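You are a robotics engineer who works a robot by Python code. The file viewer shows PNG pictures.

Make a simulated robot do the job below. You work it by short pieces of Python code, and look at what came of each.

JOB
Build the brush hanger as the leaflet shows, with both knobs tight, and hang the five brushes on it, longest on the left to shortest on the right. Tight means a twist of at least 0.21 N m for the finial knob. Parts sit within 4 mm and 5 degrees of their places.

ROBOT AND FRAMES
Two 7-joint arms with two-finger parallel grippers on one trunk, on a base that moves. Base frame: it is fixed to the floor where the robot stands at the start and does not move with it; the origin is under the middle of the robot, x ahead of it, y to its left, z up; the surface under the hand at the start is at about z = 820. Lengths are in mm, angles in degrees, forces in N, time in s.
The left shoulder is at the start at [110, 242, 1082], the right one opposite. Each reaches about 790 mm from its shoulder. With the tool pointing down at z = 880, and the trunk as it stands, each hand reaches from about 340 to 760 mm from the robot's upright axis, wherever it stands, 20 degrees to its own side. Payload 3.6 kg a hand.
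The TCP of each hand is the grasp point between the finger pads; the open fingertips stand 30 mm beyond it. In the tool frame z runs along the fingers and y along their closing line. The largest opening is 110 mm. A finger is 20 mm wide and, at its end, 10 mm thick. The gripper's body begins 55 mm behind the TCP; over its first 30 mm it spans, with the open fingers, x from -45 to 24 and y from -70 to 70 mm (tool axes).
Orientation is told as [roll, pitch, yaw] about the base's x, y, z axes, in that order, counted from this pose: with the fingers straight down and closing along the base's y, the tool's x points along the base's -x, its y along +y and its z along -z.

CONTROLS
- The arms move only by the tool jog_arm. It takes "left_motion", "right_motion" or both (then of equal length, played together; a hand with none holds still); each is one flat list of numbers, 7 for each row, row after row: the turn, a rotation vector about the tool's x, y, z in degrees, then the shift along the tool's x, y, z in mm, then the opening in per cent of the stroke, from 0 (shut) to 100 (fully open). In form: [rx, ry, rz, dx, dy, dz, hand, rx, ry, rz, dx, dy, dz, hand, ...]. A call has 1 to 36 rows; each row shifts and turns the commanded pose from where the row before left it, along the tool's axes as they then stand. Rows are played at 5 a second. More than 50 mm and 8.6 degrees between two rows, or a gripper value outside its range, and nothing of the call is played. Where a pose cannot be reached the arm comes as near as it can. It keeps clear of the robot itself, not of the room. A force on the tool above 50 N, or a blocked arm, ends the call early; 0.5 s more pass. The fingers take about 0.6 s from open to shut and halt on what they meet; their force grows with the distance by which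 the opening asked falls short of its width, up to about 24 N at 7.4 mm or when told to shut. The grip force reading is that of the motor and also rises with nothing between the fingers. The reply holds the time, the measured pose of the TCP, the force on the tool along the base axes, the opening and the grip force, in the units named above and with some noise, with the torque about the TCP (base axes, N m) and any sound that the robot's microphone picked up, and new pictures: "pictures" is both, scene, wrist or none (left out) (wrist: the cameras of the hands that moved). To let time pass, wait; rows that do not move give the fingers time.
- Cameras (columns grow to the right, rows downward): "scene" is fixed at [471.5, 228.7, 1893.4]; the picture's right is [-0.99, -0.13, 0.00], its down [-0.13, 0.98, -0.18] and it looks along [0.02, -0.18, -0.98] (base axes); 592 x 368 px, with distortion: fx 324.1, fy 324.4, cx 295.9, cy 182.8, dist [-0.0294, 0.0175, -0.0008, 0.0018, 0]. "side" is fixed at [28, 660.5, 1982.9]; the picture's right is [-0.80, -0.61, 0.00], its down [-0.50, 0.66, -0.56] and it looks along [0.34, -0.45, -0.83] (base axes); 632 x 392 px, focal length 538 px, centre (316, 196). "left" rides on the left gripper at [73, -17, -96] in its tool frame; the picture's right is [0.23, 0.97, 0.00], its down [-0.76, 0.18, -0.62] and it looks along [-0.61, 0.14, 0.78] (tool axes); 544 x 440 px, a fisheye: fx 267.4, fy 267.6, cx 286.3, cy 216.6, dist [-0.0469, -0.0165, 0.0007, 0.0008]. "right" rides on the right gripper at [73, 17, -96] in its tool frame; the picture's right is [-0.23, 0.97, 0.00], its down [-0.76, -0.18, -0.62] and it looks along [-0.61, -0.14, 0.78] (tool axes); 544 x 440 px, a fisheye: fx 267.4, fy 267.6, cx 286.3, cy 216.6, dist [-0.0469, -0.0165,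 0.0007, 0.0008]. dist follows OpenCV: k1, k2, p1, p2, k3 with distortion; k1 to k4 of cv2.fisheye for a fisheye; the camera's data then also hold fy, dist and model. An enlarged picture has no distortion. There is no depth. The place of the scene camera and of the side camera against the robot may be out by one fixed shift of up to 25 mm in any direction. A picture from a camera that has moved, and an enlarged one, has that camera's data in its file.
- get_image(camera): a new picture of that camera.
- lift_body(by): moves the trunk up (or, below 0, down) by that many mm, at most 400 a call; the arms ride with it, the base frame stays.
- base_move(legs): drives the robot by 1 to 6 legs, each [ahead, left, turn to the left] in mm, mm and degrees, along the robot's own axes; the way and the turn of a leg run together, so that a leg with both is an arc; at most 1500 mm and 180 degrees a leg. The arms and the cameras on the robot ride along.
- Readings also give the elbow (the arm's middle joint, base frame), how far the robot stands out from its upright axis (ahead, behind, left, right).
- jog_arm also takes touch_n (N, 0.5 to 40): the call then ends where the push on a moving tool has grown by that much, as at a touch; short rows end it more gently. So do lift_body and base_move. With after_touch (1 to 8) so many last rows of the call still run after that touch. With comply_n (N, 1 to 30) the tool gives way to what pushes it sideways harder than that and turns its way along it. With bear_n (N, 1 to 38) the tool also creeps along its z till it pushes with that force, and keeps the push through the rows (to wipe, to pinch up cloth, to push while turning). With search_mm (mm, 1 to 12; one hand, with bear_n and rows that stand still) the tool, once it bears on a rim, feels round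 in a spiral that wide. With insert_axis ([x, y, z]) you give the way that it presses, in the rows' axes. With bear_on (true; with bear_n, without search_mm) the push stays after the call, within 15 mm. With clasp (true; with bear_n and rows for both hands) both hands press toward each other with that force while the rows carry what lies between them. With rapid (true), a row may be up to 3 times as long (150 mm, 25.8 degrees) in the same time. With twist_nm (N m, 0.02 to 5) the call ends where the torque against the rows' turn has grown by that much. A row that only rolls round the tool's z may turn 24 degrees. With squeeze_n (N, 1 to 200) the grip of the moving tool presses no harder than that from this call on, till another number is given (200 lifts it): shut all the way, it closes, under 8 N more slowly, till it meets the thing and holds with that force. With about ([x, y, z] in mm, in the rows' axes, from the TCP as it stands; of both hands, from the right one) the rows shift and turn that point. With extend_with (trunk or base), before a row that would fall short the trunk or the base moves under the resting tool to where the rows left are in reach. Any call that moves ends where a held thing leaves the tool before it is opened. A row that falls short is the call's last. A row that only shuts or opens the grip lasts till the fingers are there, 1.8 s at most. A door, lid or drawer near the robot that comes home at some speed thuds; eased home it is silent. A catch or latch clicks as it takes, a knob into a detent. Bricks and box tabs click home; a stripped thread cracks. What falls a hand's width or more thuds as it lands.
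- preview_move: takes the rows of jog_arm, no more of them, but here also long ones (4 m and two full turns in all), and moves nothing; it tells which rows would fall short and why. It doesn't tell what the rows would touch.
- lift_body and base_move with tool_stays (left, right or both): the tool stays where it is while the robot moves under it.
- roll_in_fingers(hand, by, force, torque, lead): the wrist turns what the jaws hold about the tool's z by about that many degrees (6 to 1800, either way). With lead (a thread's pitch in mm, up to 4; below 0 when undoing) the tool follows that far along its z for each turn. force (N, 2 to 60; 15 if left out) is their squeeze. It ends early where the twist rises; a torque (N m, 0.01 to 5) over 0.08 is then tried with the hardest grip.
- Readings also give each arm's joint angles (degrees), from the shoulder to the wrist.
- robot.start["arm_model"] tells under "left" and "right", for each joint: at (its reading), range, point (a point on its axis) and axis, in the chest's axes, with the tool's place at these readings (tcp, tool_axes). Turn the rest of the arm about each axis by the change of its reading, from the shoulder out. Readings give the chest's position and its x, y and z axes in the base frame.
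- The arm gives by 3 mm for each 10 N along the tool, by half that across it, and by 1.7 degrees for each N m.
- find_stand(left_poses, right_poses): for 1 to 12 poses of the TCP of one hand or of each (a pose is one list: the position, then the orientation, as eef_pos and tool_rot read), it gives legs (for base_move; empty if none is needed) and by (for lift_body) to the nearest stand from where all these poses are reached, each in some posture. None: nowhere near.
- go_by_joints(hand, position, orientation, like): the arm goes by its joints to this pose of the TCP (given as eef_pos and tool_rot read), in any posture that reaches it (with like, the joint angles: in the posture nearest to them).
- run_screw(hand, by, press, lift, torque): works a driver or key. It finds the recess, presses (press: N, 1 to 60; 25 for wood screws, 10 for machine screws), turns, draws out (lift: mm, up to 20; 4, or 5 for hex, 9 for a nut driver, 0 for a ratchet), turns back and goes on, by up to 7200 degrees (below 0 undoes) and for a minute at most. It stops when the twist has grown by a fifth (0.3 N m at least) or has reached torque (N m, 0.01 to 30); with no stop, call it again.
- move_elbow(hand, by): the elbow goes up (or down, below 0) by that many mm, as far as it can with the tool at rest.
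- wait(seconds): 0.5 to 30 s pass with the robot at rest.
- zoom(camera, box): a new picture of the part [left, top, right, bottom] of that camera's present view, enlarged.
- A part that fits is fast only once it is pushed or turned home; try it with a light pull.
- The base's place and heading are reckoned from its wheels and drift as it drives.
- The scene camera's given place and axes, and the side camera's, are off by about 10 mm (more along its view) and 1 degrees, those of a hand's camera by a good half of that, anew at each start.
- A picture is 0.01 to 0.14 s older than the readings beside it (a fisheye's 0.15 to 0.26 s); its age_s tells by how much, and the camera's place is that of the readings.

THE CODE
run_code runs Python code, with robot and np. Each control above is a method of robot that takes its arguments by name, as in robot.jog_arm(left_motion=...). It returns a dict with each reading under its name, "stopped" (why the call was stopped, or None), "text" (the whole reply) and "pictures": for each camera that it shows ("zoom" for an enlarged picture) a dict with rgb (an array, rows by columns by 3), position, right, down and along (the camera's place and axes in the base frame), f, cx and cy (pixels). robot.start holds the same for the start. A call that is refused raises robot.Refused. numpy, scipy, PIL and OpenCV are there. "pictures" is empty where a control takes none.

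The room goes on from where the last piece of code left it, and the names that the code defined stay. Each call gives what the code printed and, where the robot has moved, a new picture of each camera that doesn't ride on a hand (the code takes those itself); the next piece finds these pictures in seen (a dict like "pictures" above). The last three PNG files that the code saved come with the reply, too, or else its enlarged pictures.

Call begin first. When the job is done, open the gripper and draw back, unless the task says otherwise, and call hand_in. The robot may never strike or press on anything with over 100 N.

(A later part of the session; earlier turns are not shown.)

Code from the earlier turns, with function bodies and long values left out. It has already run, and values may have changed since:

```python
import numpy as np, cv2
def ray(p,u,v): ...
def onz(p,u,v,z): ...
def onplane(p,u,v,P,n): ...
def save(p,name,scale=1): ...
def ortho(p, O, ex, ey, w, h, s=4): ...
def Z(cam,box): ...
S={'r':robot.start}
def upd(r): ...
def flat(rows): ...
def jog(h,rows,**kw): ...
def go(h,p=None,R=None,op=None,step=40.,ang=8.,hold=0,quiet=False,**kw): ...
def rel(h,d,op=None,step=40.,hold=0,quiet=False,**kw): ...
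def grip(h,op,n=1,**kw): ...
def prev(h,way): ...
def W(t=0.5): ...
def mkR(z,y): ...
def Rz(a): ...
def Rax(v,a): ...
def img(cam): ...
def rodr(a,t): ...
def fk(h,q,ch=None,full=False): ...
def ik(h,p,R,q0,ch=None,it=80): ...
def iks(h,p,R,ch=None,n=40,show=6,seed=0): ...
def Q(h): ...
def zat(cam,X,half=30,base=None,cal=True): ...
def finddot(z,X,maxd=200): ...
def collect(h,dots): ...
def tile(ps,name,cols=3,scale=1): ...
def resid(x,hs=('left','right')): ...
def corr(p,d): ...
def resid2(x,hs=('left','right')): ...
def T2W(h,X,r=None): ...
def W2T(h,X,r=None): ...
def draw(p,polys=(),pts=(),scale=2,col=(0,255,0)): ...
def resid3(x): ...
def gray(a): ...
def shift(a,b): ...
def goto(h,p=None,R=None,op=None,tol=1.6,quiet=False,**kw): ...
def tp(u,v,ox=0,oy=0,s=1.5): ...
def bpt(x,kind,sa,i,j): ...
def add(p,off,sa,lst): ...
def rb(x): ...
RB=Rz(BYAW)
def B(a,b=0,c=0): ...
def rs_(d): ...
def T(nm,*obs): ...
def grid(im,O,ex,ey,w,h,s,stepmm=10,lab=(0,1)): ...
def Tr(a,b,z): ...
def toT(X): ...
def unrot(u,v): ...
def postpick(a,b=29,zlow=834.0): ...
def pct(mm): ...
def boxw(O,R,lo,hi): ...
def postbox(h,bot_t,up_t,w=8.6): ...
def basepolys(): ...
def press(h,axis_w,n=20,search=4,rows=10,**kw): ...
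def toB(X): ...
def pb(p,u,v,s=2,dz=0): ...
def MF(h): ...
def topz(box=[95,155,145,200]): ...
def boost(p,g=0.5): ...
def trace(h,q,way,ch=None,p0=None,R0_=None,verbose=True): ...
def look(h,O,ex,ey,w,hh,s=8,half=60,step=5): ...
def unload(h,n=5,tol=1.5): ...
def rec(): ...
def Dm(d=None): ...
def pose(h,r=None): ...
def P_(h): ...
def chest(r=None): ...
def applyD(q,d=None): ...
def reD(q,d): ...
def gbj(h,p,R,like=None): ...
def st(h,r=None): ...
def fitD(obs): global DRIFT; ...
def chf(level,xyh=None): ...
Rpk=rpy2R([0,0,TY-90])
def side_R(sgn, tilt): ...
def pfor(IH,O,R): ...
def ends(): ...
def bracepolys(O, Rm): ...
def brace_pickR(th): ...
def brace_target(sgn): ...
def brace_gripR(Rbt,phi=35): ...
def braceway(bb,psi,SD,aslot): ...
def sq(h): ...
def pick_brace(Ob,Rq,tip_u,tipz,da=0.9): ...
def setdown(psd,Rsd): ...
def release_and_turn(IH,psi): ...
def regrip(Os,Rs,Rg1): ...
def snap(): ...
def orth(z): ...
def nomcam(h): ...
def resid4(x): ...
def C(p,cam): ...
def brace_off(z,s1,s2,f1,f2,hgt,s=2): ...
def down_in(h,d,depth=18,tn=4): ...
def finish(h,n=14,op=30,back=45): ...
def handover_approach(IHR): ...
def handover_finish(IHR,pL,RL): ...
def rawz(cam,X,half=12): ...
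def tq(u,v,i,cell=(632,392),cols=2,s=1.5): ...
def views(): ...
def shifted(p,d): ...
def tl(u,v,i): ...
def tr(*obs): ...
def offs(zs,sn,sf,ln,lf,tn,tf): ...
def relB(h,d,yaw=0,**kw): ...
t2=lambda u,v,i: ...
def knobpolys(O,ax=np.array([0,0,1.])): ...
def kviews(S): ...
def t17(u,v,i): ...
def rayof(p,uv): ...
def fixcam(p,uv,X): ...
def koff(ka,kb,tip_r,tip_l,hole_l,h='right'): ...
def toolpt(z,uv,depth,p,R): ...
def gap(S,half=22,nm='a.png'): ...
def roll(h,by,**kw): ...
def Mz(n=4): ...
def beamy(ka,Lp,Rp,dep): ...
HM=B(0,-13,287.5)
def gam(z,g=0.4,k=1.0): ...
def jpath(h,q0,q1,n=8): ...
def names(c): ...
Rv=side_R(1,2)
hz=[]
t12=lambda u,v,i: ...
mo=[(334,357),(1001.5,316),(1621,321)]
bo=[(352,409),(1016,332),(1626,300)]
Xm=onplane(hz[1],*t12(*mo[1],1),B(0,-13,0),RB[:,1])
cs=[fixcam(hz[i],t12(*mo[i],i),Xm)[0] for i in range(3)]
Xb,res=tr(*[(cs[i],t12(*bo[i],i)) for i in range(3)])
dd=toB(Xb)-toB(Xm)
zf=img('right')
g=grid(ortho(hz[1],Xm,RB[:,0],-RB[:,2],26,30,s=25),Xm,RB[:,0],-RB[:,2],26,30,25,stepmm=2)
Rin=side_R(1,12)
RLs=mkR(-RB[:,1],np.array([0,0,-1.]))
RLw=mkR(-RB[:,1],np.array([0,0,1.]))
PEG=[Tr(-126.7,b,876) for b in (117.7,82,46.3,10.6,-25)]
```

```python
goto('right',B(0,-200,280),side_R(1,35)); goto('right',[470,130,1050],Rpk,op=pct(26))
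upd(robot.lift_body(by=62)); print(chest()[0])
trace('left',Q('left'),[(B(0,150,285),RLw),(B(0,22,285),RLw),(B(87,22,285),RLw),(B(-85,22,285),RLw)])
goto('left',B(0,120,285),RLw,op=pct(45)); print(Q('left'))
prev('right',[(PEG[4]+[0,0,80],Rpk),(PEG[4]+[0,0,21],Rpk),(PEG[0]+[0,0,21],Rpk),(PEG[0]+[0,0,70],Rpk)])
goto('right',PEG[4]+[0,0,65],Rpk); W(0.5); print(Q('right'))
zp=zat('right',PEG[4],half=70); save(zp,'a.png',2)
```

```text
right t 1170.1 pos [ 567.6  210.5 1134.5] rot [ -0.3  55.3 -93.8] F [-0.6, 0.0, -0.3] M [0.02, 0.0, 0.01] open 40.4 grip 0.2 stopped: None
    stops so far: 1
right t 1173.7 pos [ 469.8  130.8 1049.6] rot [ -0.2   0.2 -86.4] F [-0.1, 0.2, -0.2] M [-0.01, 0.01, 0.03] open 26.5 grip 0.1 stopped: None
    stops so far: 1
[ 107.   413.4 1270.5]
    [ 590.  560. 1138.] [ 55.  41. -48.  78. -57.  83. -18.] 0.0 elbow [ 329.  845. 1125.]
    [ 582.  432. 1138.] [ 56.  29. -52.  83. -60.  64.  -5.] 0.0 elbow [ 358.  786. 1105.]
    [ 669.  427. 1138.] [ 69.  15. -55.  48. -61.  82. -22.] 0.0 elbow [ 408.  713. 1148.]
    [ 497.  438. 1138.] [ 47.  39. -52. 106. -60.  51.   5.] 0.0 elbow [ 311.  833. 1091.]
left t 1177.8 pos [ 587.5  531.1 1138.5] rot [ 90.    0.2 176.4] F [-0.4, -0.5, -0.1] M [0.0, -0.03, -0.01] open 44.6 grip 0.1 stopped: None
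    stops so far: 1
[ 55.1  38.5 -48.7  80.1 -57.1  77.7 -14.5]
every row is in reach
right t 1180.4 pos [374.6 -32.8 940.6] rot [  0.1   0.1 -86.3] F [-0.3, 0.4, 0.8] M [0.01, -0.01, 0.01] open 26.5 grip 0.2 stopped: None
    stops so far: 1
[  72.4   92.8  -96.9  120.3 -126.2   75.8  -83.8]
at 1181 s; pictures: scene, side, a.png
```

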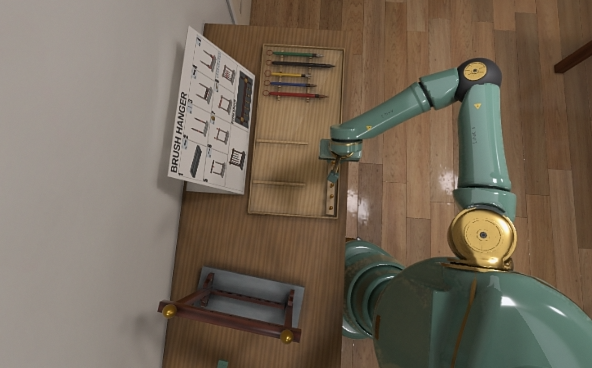

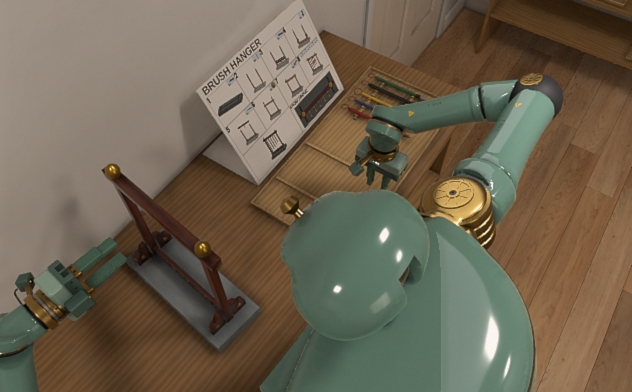

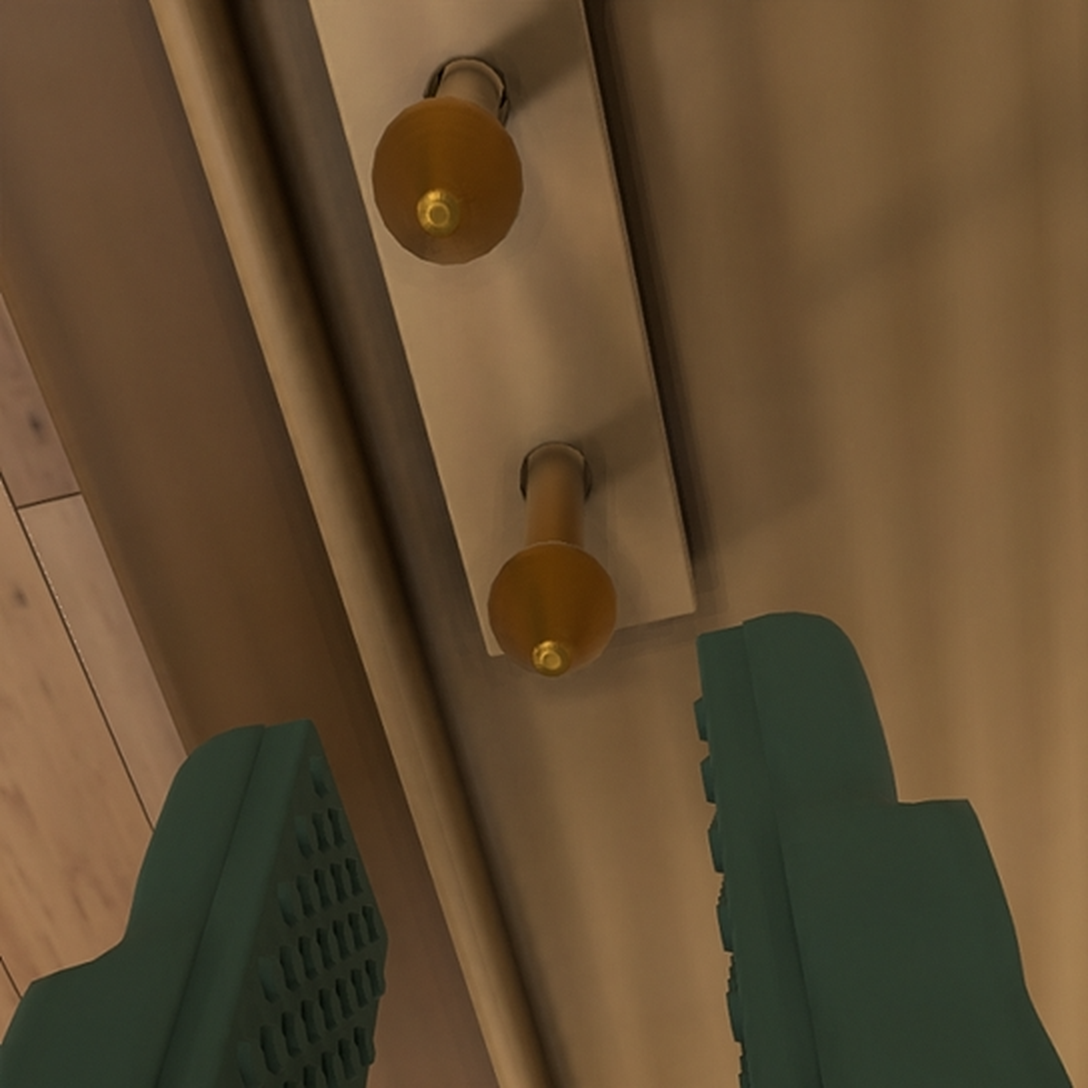

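```python
h2=lambda u,v:((u+.5)/2-.5,(v+.5)/2-.5)
Pb=onz(zp,*h2(556,479),840.4); print(Pb,toT(Pb))
def height_on(z,uv,P):
    o,d=ray(z,*uv); t=((P[:2]-o[:2])@d[:2])/(d[:2]@d[:2]); X=o+t*d; return X[2],np.linalg.norm(X[:2]-P[:2])
print(height_on(zp,h2(552,607),Pb),height_on(zp,h2(551,658),Pb))
for zz_ in (870,873,876):
    print(zz_,np.linalg.norm(onz(zp,*h2(488,607),zz_)-onz(zp,*h2(616,607),zz_)),onz(zp,*h2(552,607),zz_))
print('shaft',np.linalg.norm(onz(zp,*h2(527,520),852)-onz(zp,*h2(584,520),852)))
Pb2=onz(zp,*h2(466,103),840.4); print(toT(Pb2),height_on(zp,h2(447,179),Pb2),height_on(zp,h2(437,213),Pb2))
```

```text
[375.93 -34.02 840.4 ] [-126.05  -25.72  840.4 ]
(np.float64(873.9581589955425), np.float64(0.33888610311762596)) (np.float64(884.7972454170643), np.float64(0.3983482269410401))
870 11.690244926222558 [375.32 -35.57 870.  ]
873 11.464999610642169 [375.53 -34.35 873.  ]
876 11.239754295061838 [375.74 -33.13 876.  ]
shaft 5.630163444332779
[-126.38    9.64  840.4 ] (np.float64(874.3389848551576), np.float64(0.093013370804854)) (np.float64(886.3218019061134), np.float64(0.22817578196302324))
at 1181 s; pictures: none, as the robot has not moved
```

```python
p,R=pose('right')
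rel('right',[Pb[0]-p[0]-0.3,Pb[1]-p[1],-20],step=10)
p,R=pose('right')
rel('right',[0,0,895-p[2]],step=7,touch_n=3); W(0.5); st('right')
PZ=[(0,2.85),(14.5,2.85),(40,2.85),(48,5.7),(59.5,1.4)]
def pegpolys(O,ax):
    e1=np.cross(ax,[0.3,0.9,0.1]); e1/=np.linalg.norm(e1); e2=np.cross(ax,e1)
    return [np.array([O+ax*z+r*(np.cos(t)*e1+np.sin(t)*e2) for t in np.linspace(0,2*np.pi,24)]) for z,r in PZ]
def pegview(name='a.png',eq=21,half=55):
    p,R=pose('right'); z=zat('right',p+R[:,2]*42,half=half)
    save(draw(boost(z,0.7) if False else z,polys=pegpolys(p+R[:,2]*(eq+48),-R[:,2]),scale=2),name); return z
zp=pegview(eq=P_('right')[2]-874)
```

```text
right t 1181.9 pos [376.7 -34.  918.1] rot [  0.1   0.1 -86.3] F [0.2, 0.3, 0.3] M [0.01, 0.01, -0.02] open 26.5 grip 0.1 stopped: None
    stops so far: 1
right t 1183.3 pos [375.  -33.8 896. ] rot [  0.2   0.1 -86.5] F [0.4, 0.1, 0.5] M [-0.02, -0.01, 0.0] open 26.5 grip 0.2 stopped: None
    stops so far: 1
right t 1183.8 pos [375.2 -33.7 896.1] rot [  0.3   0.  -86.4] F [0.0, 1.0, -0.4] M [0.01, 0.0, 0.0] open 26.5 grip 0.1 stopped: None
    stops so far: 1
at 1184 s; pictures: scene, side, a.png
```

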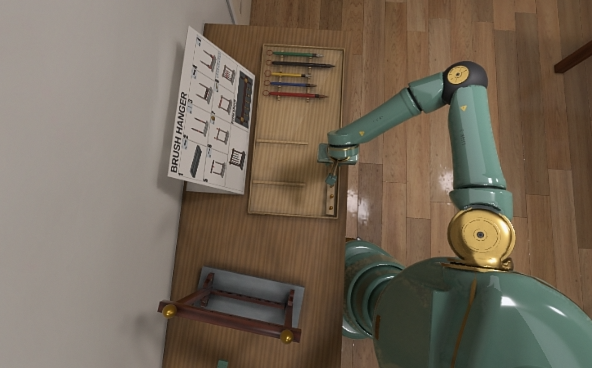

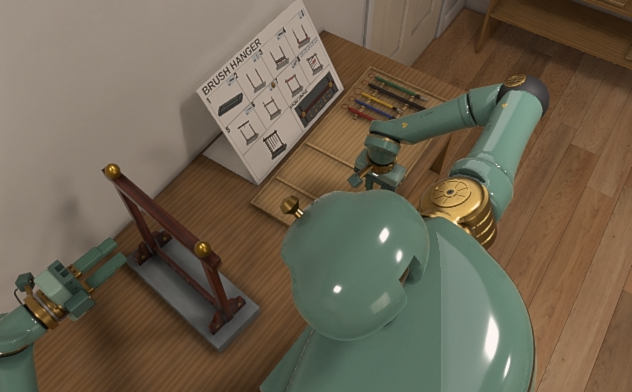

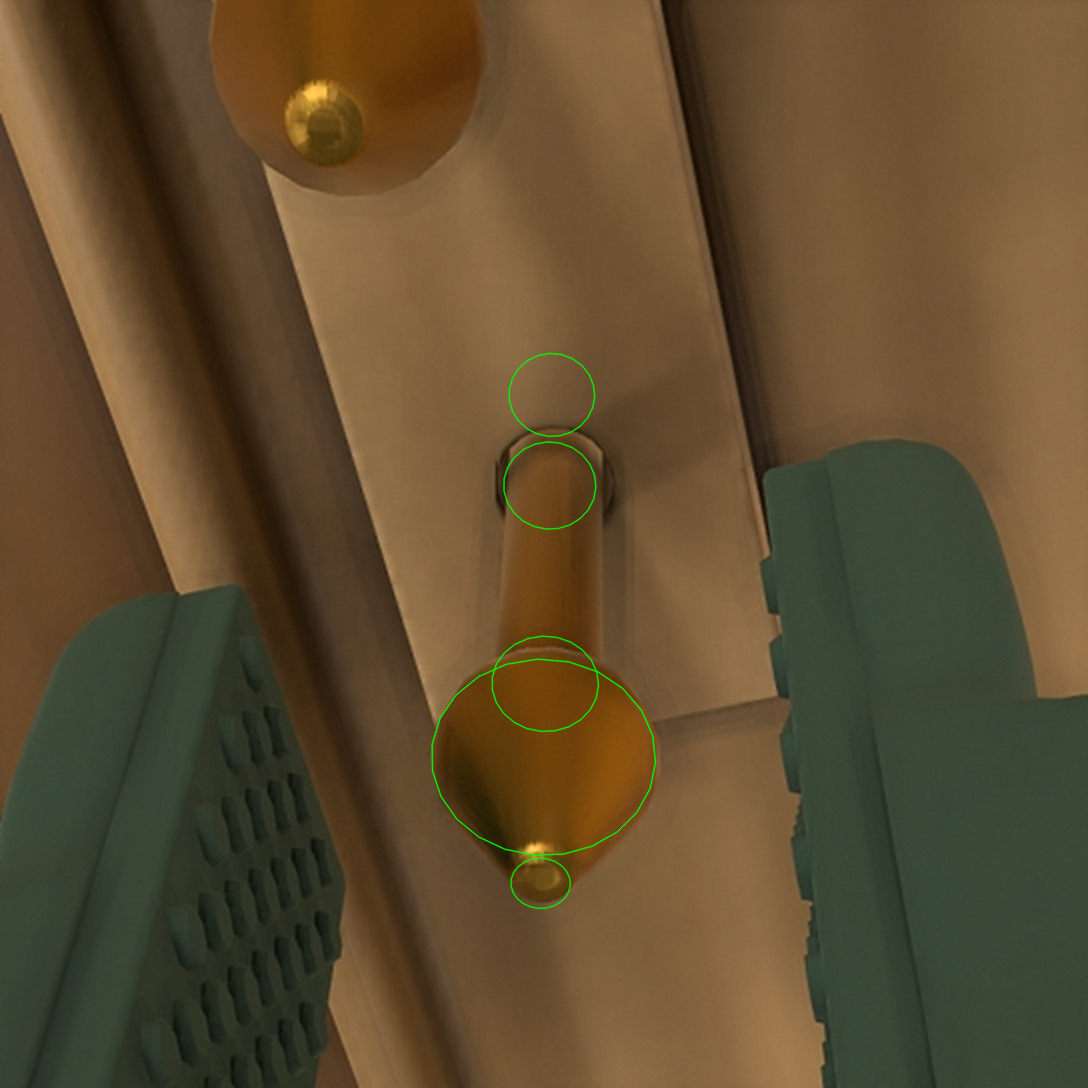

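```python
grip('right',0,n=2,squeeze_n=7); W(0.5)
grip('right',0,n=2,squeeze_n=200); W(0.5); st('right')
EQ=P_('right')[2]-874
r=rel('right',[0,0,30],step=5,touch_n=6); rel('right',[0,0,40],step=20); W(0.5); st('right')
zp=pegview(eq=EQ)
```

```text
right t 1185.5 pos [375.5 -34.2 896.5] rot [  0.2   0.  -86.4] F [-0.7, -0.2, 0.5] M [0.01, 0.02, -0.04] open 10.9 grip 7.7 stopped: None
    stops so far: 1
right t 1186.5 pos [375.8 -34.3 896.1] rot [  0.2   0.  -86.4] F [-0.3, -0.5, 0.5] M [-0.03, -0.04, -0.01] open 10.5 grip 21.3 stopped: None
    stops so far: 1
right t 1187.0 pos [375.8 -34.5 896.8] rot [  0.2   0.  -86.4] F [0.1, 0.8, 1.9] M [0.0, -0.04, -0.03] open 10.5 grip 21.2 stopped: None
    stops so far: 1
right t 1188.6 pos [376.6 -33.7 926. ] rot [  0.2   0.  -86.4] F [0.5, -0.7, 0.1] M [0.01, -0.01, -0.01] open 10.5 grip 20.8 stopped: None
    stops so far: 1
right t 1189.4 pos [378.4 -34.  967.1] rot [  0.2   0.1 -86.4] F [0.6, 0.2, -0.6] M [0.0, -0.01, -0.05] open 10.5 grip 20.6 stopped: None
    stops so far: 1
right t 1189.9 pos [378.4 -34.2 966.6] rot [  0.2   0.  -86.4] F [1.1, -0.5, 0.0] M [0.0, -0.04, 0.01] open 10.5 grip 20.3 stopped: None
    stops so far: 1
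at 1190 s; pictures: scene, side, a.png
```

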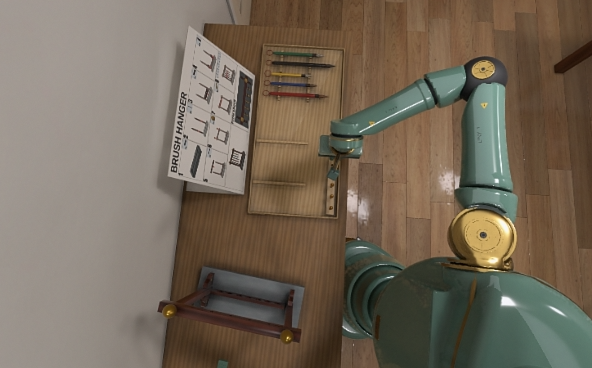

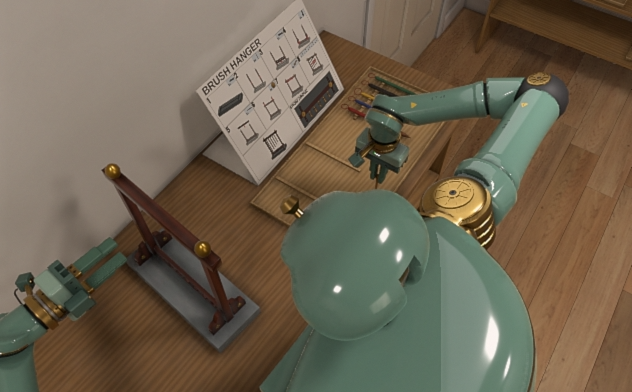

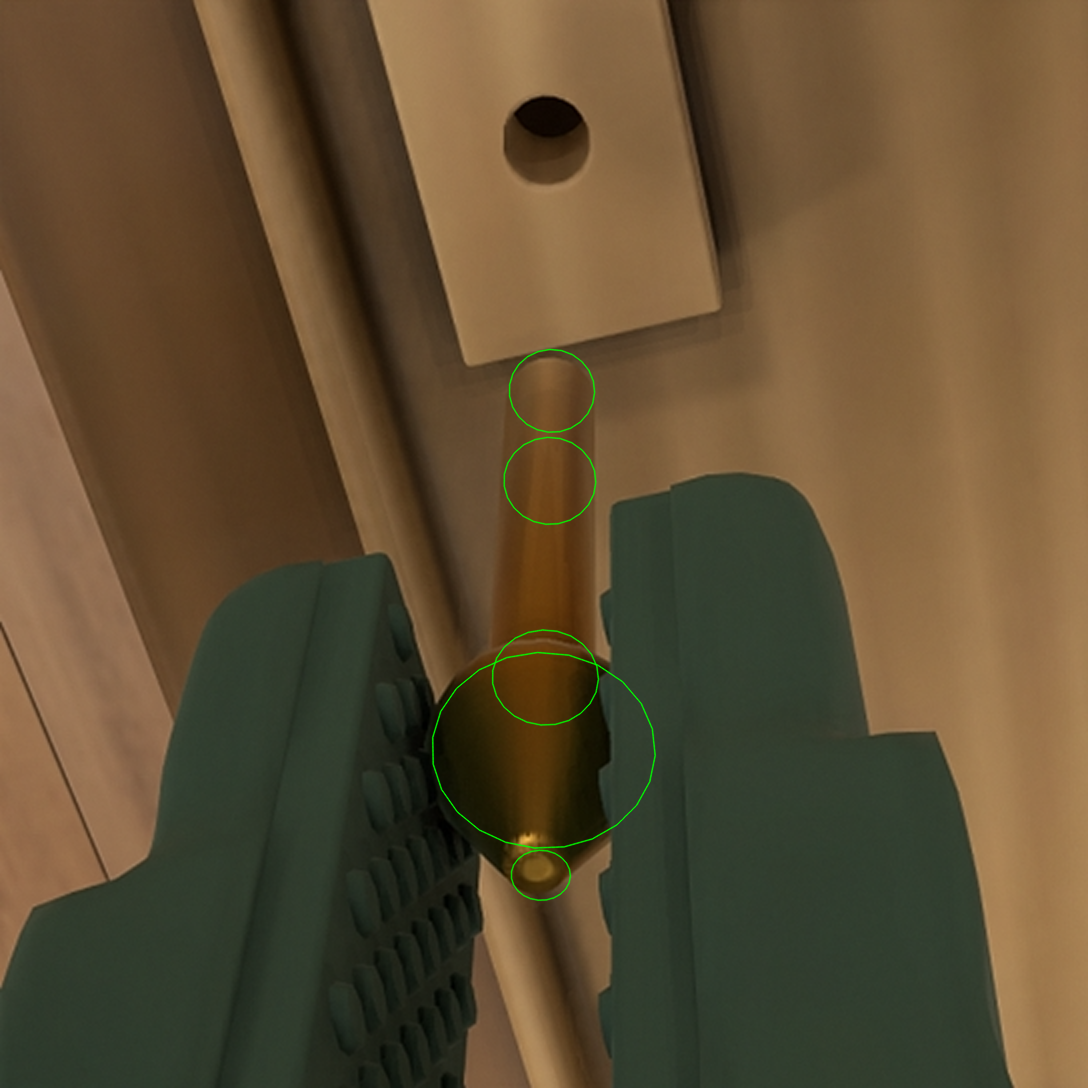

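```python
goto('right',[450,80,1100],Rpk); goto('right',B(10,-90,385),Rpk); W(0.5); print(Q('right'))
p,R=pose('right'); zl=zat('left',p+R[:,2]*48,half=26)
save(draw(zl,polys=pegpolys(p+R[:,2]*(EQ+48),-R[:,2]),scale=2),'a.png'); print(zl['f'],np.linalg.norm(zl['position']-p-R[:,2]*48))
```

```text
right t 1192.4 pos [ 451.    80.1 1099.3] rot [  0.1   0.1 -86.3] F [0.0, -0.4, -0.8] M [0.0, 0.0, 0.02] open 10.5 grip 20.5 stopped: None
    stops so far: 1
right t 1196.4 pos [ 585.7  319.8 1238.5] rot [  0.    0.1 -86.3] F [-0.4, -0.3, -0.4] M [-0.01, 0.03, 0.0] open 10.5 grip 20.2 stopped: None
    stops so far: 1
[ 110.8   19.8  -85.2   76.7 -124.   129.6  -81. ]
2029.4 327.4054101476748
at 1197 s; pictures: scene, side, a.png
```

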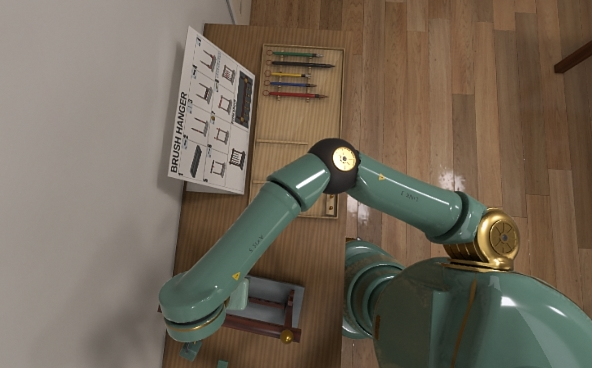

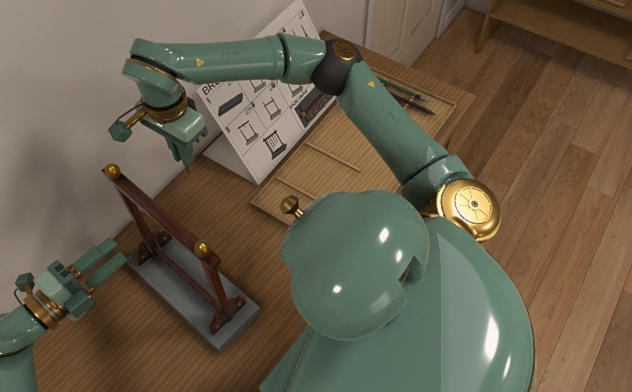

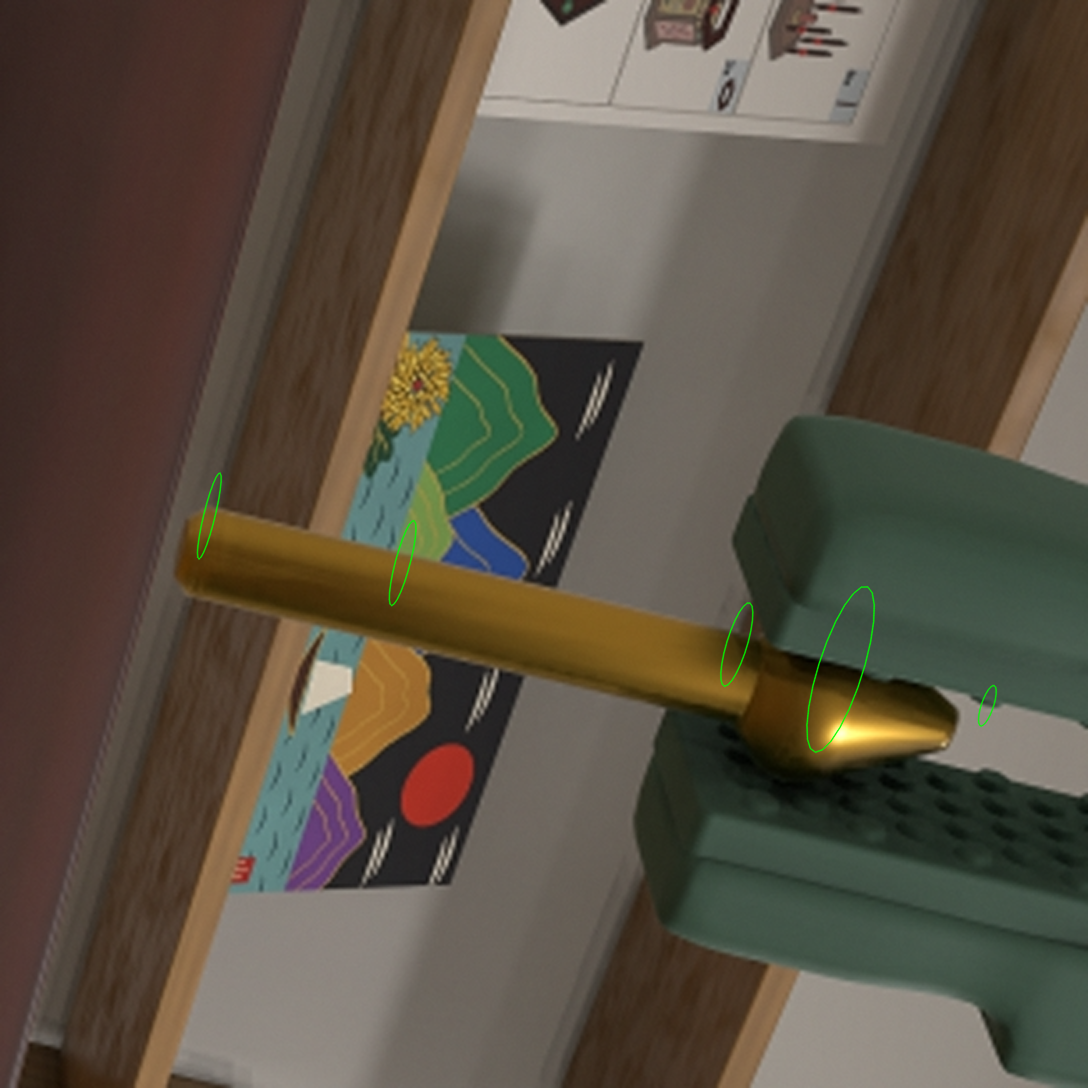

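```python
TIP=EQ+47.5
ax=Rin[:,2]
HM=B(1,-13,288)
prev('right',[(B(0,-190,340),side_R(1,50)),(HM-ax*(TIP+25),Rin)])
goto('right',B(0,-190,340),side_R(1,50)); goto('right',HM-ax*(TIP+25),Rin); print(Q('right'))
goto('left',B(1,60,285.5),RLw,op=pct(40))
go('left',B(1,23,285.5),RLw,step=10,touch_n=3); W(0.5); st('left')
zl=zat('left',B(1,9,285.5),half=70); zr=zat('right',HM,half=60)
tile([boost(zl,.7),boost(zr,.7)],'a.png',cols=2,scale=1.7)
```

```text
every row is in reach
right t 1200.1 pos [ 566.8  219.8 1193.3] rot [ -0.1  40.3 -93.8] F [0.3, 0.3, -1.3] M [-0.02, -0.04, -0.01] open 10.5 grip 20.8 stopped: None
    stops so far: 1
right t 1203.4 pos [ 576.1  304.  1160.7] rot [ -0.9  78.  -95. ] F [-0.1, 0.1, -0.4] M [0.0, -0.01, 0.01] open 10.5 grip 20.9 stopped: None
    stops so far: 1
[ 47.8  37.8 -32.2  96.3 -85.   74.9 -76.4]
left t 1205.2 pos [ 584.8  470.5 1137.9] rot [ 90.    0.  176.2] F [-0.6, 0.6, -0.3] M [-0.01, -0.01, -0.01] open 40.4 grip 0.0 stopped: None
    stops so far: 1
left t 1207.1 pos [ 581.8  431.9 1141.9] rot [ 90.    0.  176.2] F [0.3, 0.3, -0.2] M [-0.01, 0.01, -0.01] open 40.4 grip 0.0 stopped: None
    stops so far: 1
left t 1207.6 pos [ 581.8  432.1 1141.9] rot [ 90.    0.  176.2] F [0.2, -0.3, -0.4] M [-0.01, -0.02, 0.0] open 40.4 grip 0.1 stopped: None
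    stops so far: 1
at 1208 s; pictures: scene, side, a.png
```

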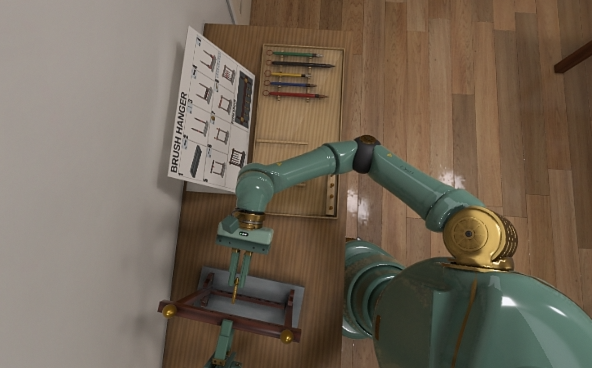

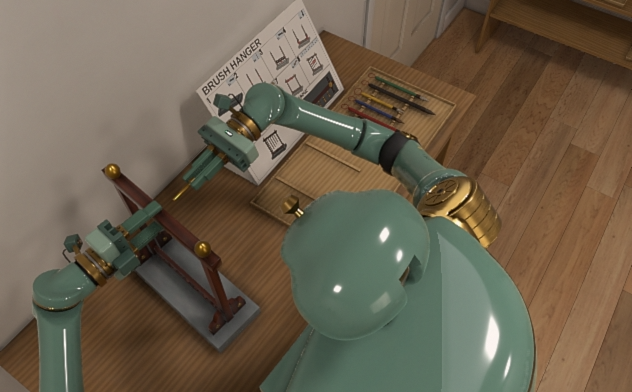

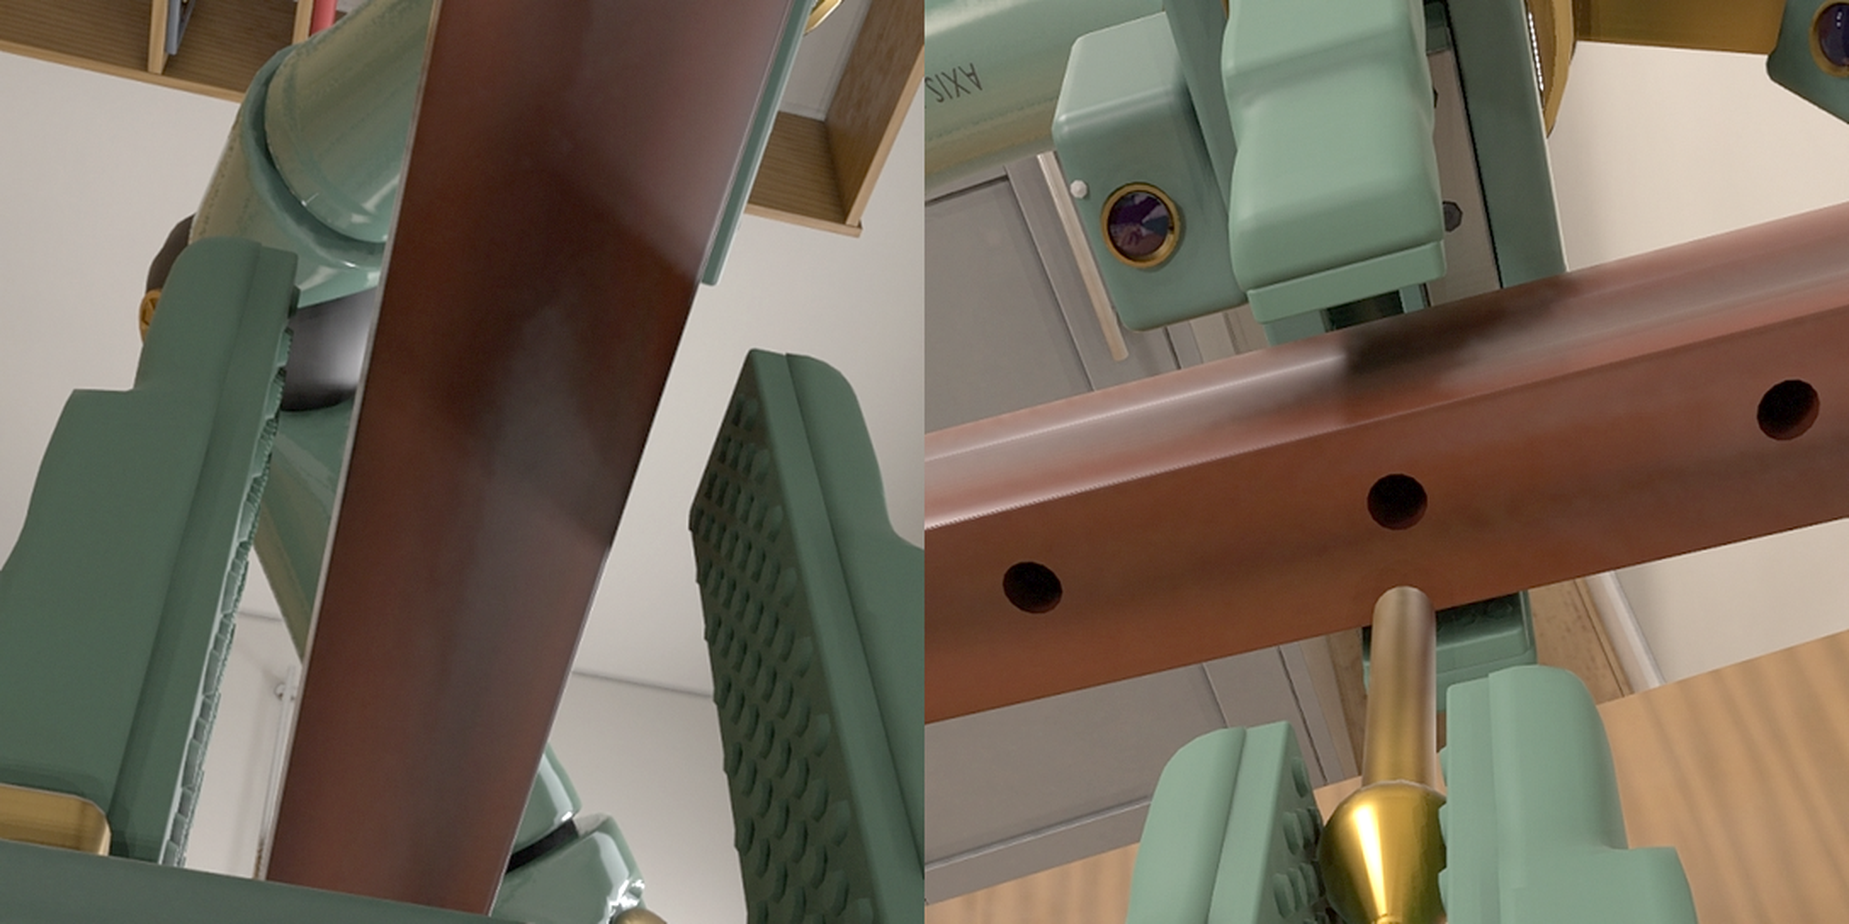

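```python
def edges_tool(h,z,Lp,Rp,dep,i=0,conv=None):
    conv=conv or t17
    p,R=pose(h)
    L=np.array([toolpt(z,conv(u,v,i),dep,p,R) for u,v in Lp]); Rr=np.array([toolpt(z,conv(u,v,i),dep,p,R) for u,v in Rp])
    fl=np.polyfit(L[:,0],L[:,1],1); fr=np.polyfit(Rr[:,0],Rr[:,1],1)
    print('dep',dep,'edges',fl[1].round(2),fr[1].round(2),'mid',((fl[1]+fr[1])/2).round(2),'w',(fr[1]-fl[1]).round(2),'ang',np.degrees([fl[0],fr[0]]).round(1))
for dep in (10,14,18): edges_tool('left',zl,[(442,0),(272,880)],[(700,285),(493,910)],dep)
```

```text
dep 10 edges -13.14 9.79 mid -1.68 w 22.93 ang [-0.4 -0.1]
dep 14 edges -13.04 10.72 mid -1.16 w 23.76 ang [-0.4 -0.1]
dep 18 edges -12.94 11.65 mid -0.64 w 24.59 ang [-0.4 -0.1]
at 1208 s; pictures: none, as the robot has not moved
```

```python
rel('left',RB@np.array([0,1.5,-1.7])); W(0.5)
def lgrip():
    grip('left',0,n=2,squeeze_n=6); W(0.5); print('soft',MF('left'),S['r']['left_opening'])
    grip('left',0,n=2,squeeze_n=200); W(0.5); print('hard',MF('left'),S['r']['left_opening'],S['r']['left_moment'])
    for i in range(3):
        f=np.array(MF('left'))
        if f[2]<-0.8 or f[2]>4:
            rel('left',[0,0,-0.6 if f[2]<0 else 0.5],quiet=True); W(0.5); print('trim',MF('left'))
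        else: break
lgrip()
zr=zat('right',HM-ax*8,half=45)
p,R=pose('right')
save(draw(zr,polys=pegpolys(p+R[:,2]*TIP,-R[:,2]),scale=2),'a.png')
```

```text
left t 1208.1 pos [ 583.8  433.5 1138.4] rot [ 89.9   0.2 176.2] F [0.2, 0.3, -0.6] M [-0.02, -0.02, -0.02] open 40.4 grip 0.1 stopped: None
    stops so far: 1
left t 1210.4 pos [ 583.8  434.8 1140.5] rot [ 90.2   0.  176.2] F [0.8, 0.2, 2.6] M [-0.05, 0.01, 0.03] open 23.8 grip 6.8 stopped: None
    stops so far: 1
soft [1.11 0.06 2.2 ] 23.8
left t 1211.4 pos [ 583.6  434.8 1140.5] rot [ 90.2   0.  176.2] F [1.1, 0.1, 2.5] M [-0.01, -0.04, 0.02] open 23.8 grip 23.9 stopped: None
    stops so far: 1
hard [1.7  0.18 2.95] 23.7 [0.02, -0.02, -0.02]
at 1212 s; pictures: scene, side, a.png
```

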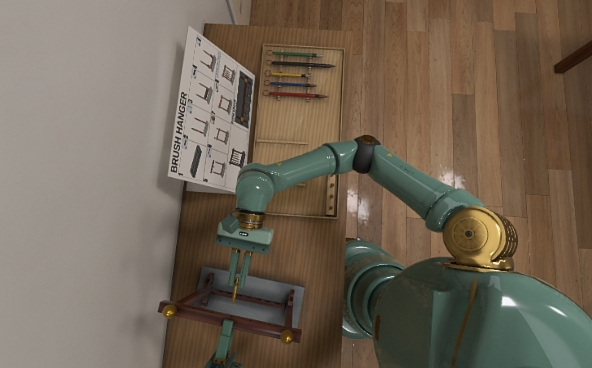

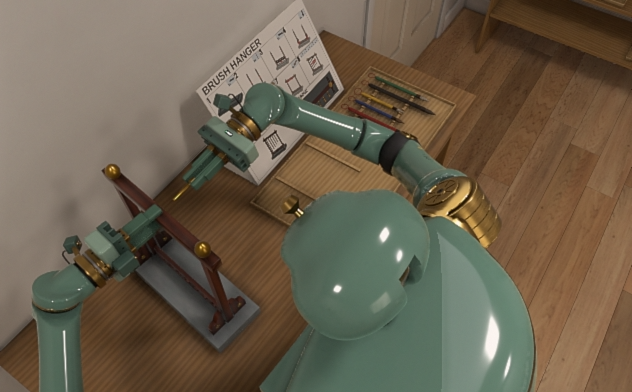

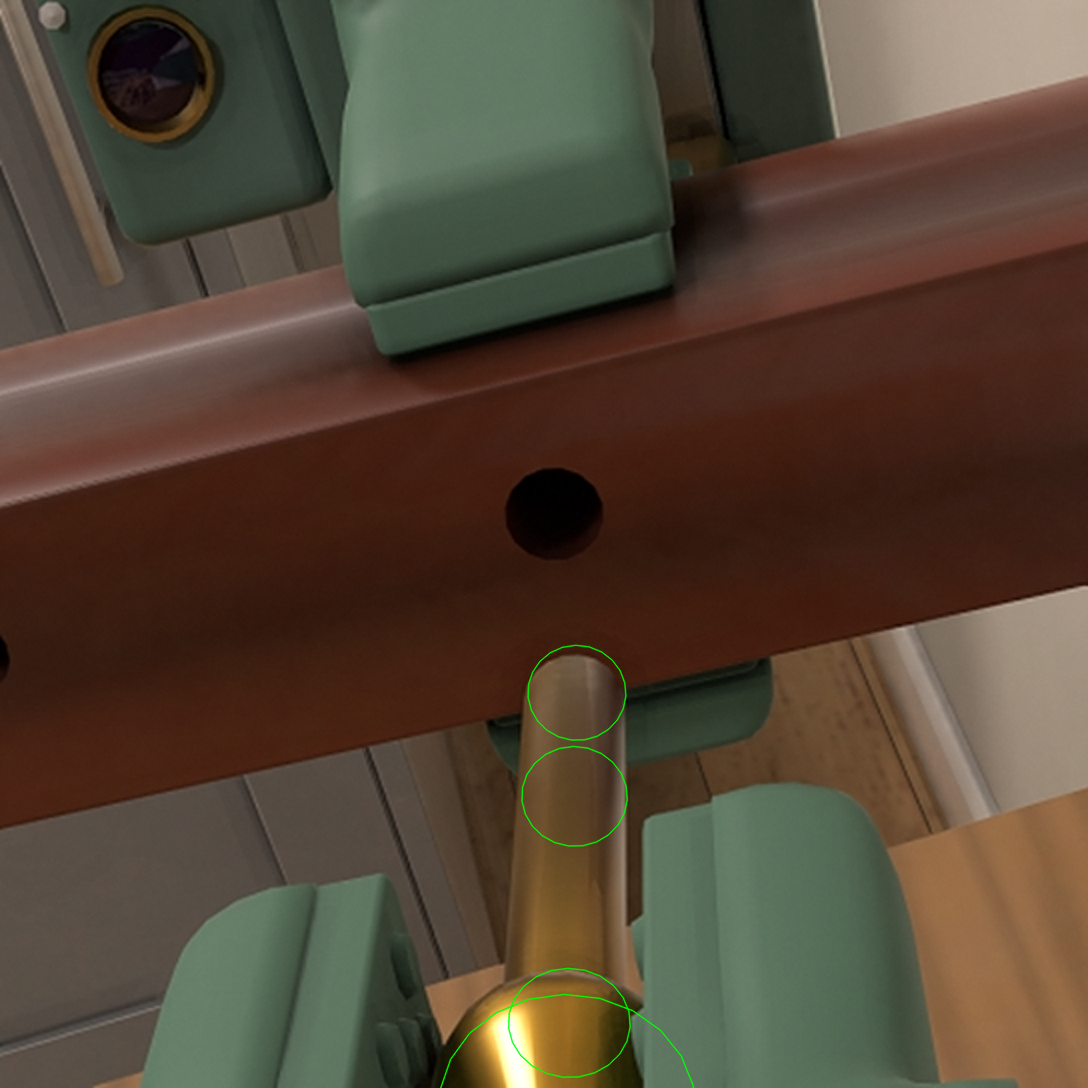

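```python
p,R=pose('right')
Ht=toolpt(zr,h2(554,513),TIP+25,p,R); Tt=toolpt(zr,h2(574,695),TIP,p,R); print(Ht,Tt)
for dep in (22,25,28): print(dep,toolpt(zr,h2(554,513),TIP+dep,p,R))
jog('right',[[0,0,0,0,(Ht-Tt)[1]/3,6,0]]*3); W(0.5); st('right')
def pviews(Hw):
    p,R=pose('right')
    a=zat('right',p+R[:,2]*(TIP+2),half=22); b=zat('scene',p+R[:,2]*(TIP+2)+[2,3,0],half=14)
    tile([gam(a,0.6),gam(b,0.6)],'a.png',cols=2,scale=1.6); return a,b
pa,pb_=pviews(HM); print(pa['rgb'].shape,pb_['rgb'].shape)
```

```text
[ 2.38 -1.16 95.3 ] [-0.09 -0.17 70.3 ]
22 [ 3.34 -0.88 92.3 ]
25 [ 2.38 -1.16 95.3 ]
28 [ 1.43 -1.44 98.3 ]
right t 1213.4 pos [ 574.1  321.1 1158.5] rot [ -1.   78.  -94.9] F [-0.1, -0.2, -1.0] M [-0.04, 0.03, 0.0] open 10.5 grip 20.2 stopped: None
    stops so far: 1
(544, 544, 3) (373, 592, 3)
at 1213 s; pictures: scene, side, a.png
```

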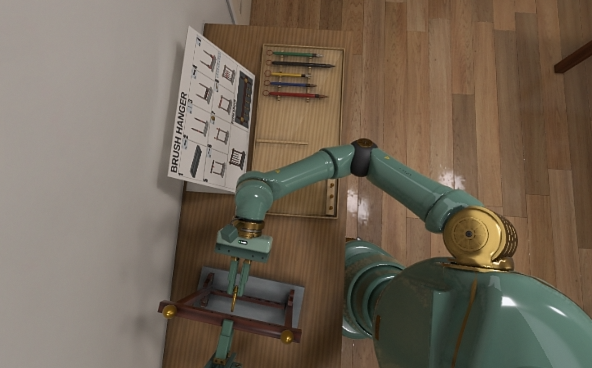

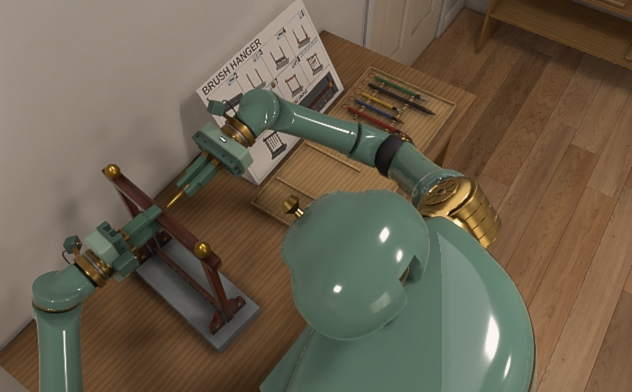

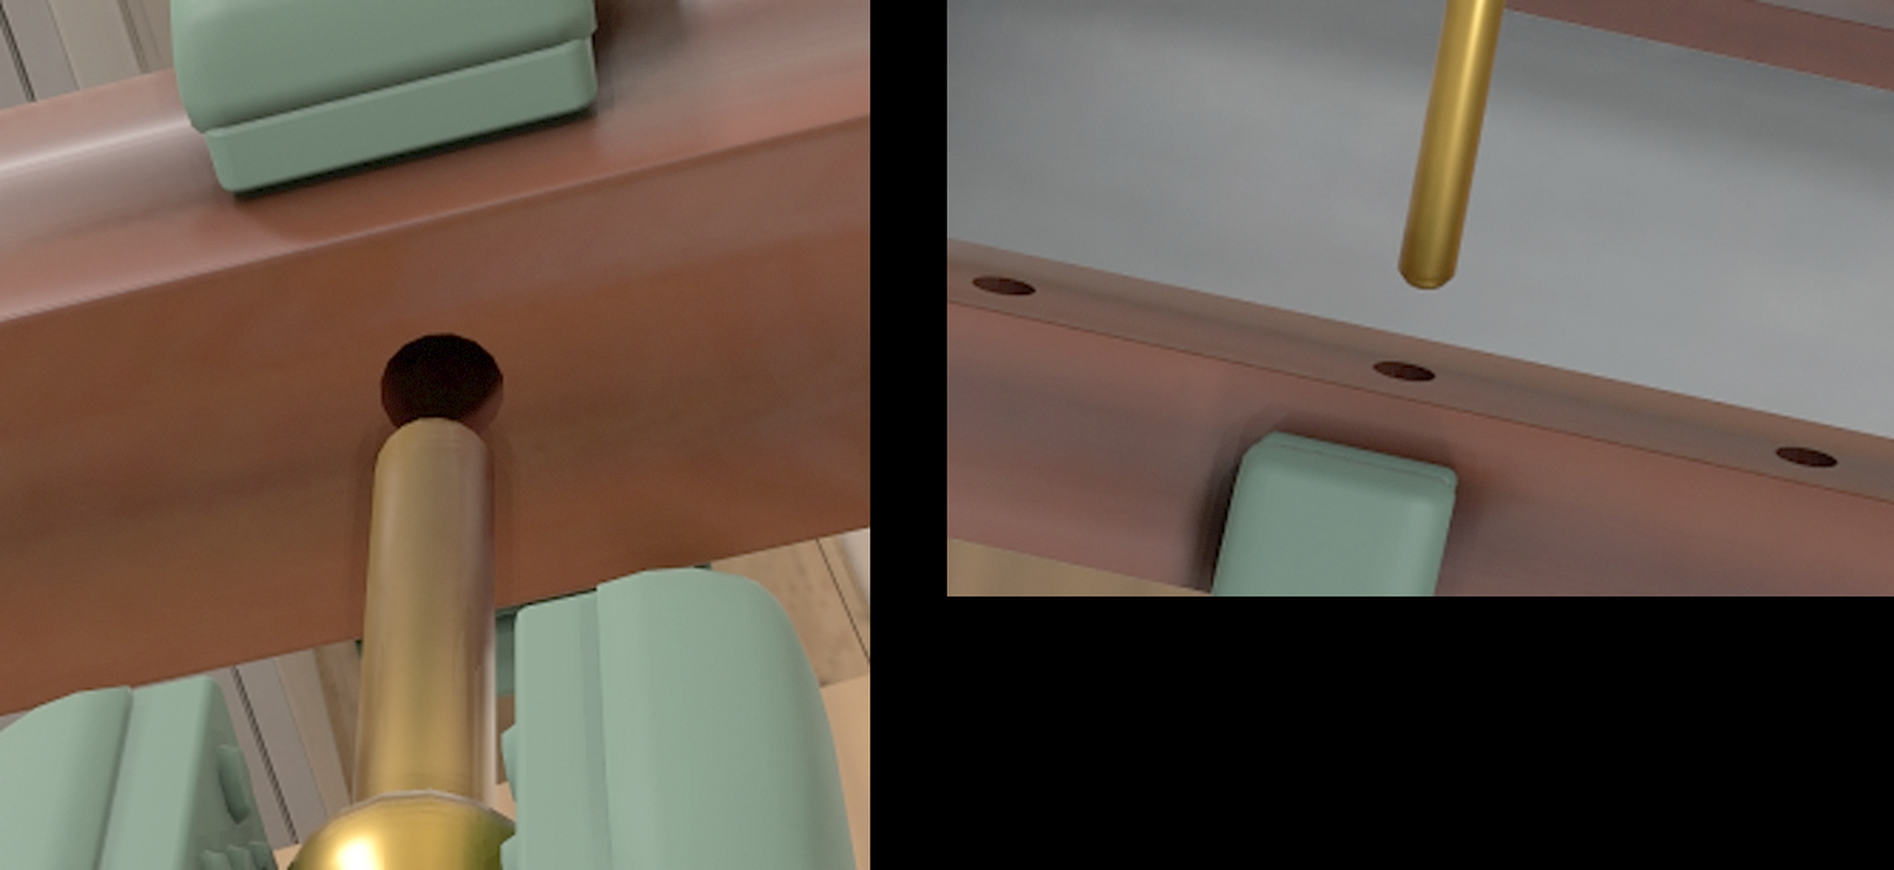

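```python
t16=lambda u,v,i: tq(u,v,i,cell=(592,544),cols=2,s=1.6)
def poff(pa,pb_,hole_h,tip_h,hole_s,tip_s):
    p,R=pose('right')
    Tw=p+R@toolpt(pa,t16(*tip_h,0),TIP,p,R)
    sc2,sh=fixcam(pb_,t16(*tip_s,1),Tw)
    X,res=tr((pa,t16(*hole_h,0)),(sc2,t16(*hole_s,1)))
    d=R.T@(X-Tw); print('tip in tool',(R.T@(Tw-p)).round(2),'hole-tip (tool)',d.round(2),'res',np.round(res,2),'hole B',toB(X).round(1)); return d
dp=poff(pa,pb_,(442,390),(433,463),(1404,371),(1426,287))
print(np.linalg.norm(onz(pb_,*t16(1004,286,1),1141)-onz(pb_,*t16(1807,457,1),1141))/2)
```

```text
tip in tool [-0.02 -0.19 70.3 ] hole-tip (tool) [0.3  0.48 8.75] res [0.02 0.02] hole B [  0.  -12.2 289.4]
41.80073754484514
at 1213 s; pictures: none, as the robot has not moved
```

```python
jog('right',[[0,0,0,dp[0],dp[1],6.0,0],[0,0,0,0,0,0,0]]); W(0.5); st('right')
p0=P_('right')
r=jog('right',[[0,0,0,0,0,1.0,0]]*22,touch_n=3); st('right'); W(0.5); st('right'); st('left')
print((P_('right')-p0)@ax)
pa,pb_=pviews(HM)
```

```text
right t 1214.4 pos [ 574.5  326.1 1157. ] rot [ -1.   78.  -94.8] F [-0.6, 0.2, -0.8] M [-0.01, -0.01, -0.01] open 10.5 grip 20.8 stopped: None
    stops so far: 1
right t 1216.3 pos [ 576.8  332.6 1155.7] rot [ -1.   78.1 -94.8] F [0.6, -0.6, 0.7] M [0.03, 0.0, -0.05] open 10.5 grip 20.3 stopped: stopped in row 7 (right hand): the force on the tool changed by as much as was asked; the commanded pose now lies on the row's line, as far along as the tool got
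    stops so far: 1
right t 1216.8 pos [ 576.8  332.6 1155.7] rot [ -1.   78.  -94.8] F [-0.9, 0.5, 0.6] M [0.05, 0.0, 0.02] open 10.5 grip 21.0 stopped: None
    stops so far: 1
left t 1216.8 pos [ 583.5  435.3 1140.4] rot [ 90.3   0.  176.2] F [1.6, -0.9, 2.8] M [-0.03, -0.03, 0.03] open 23.7 grip 23.9 stopped: None
    stops so far: 1
6.759415346828112
at 1217 s; pictures: scene, side, a.png
```

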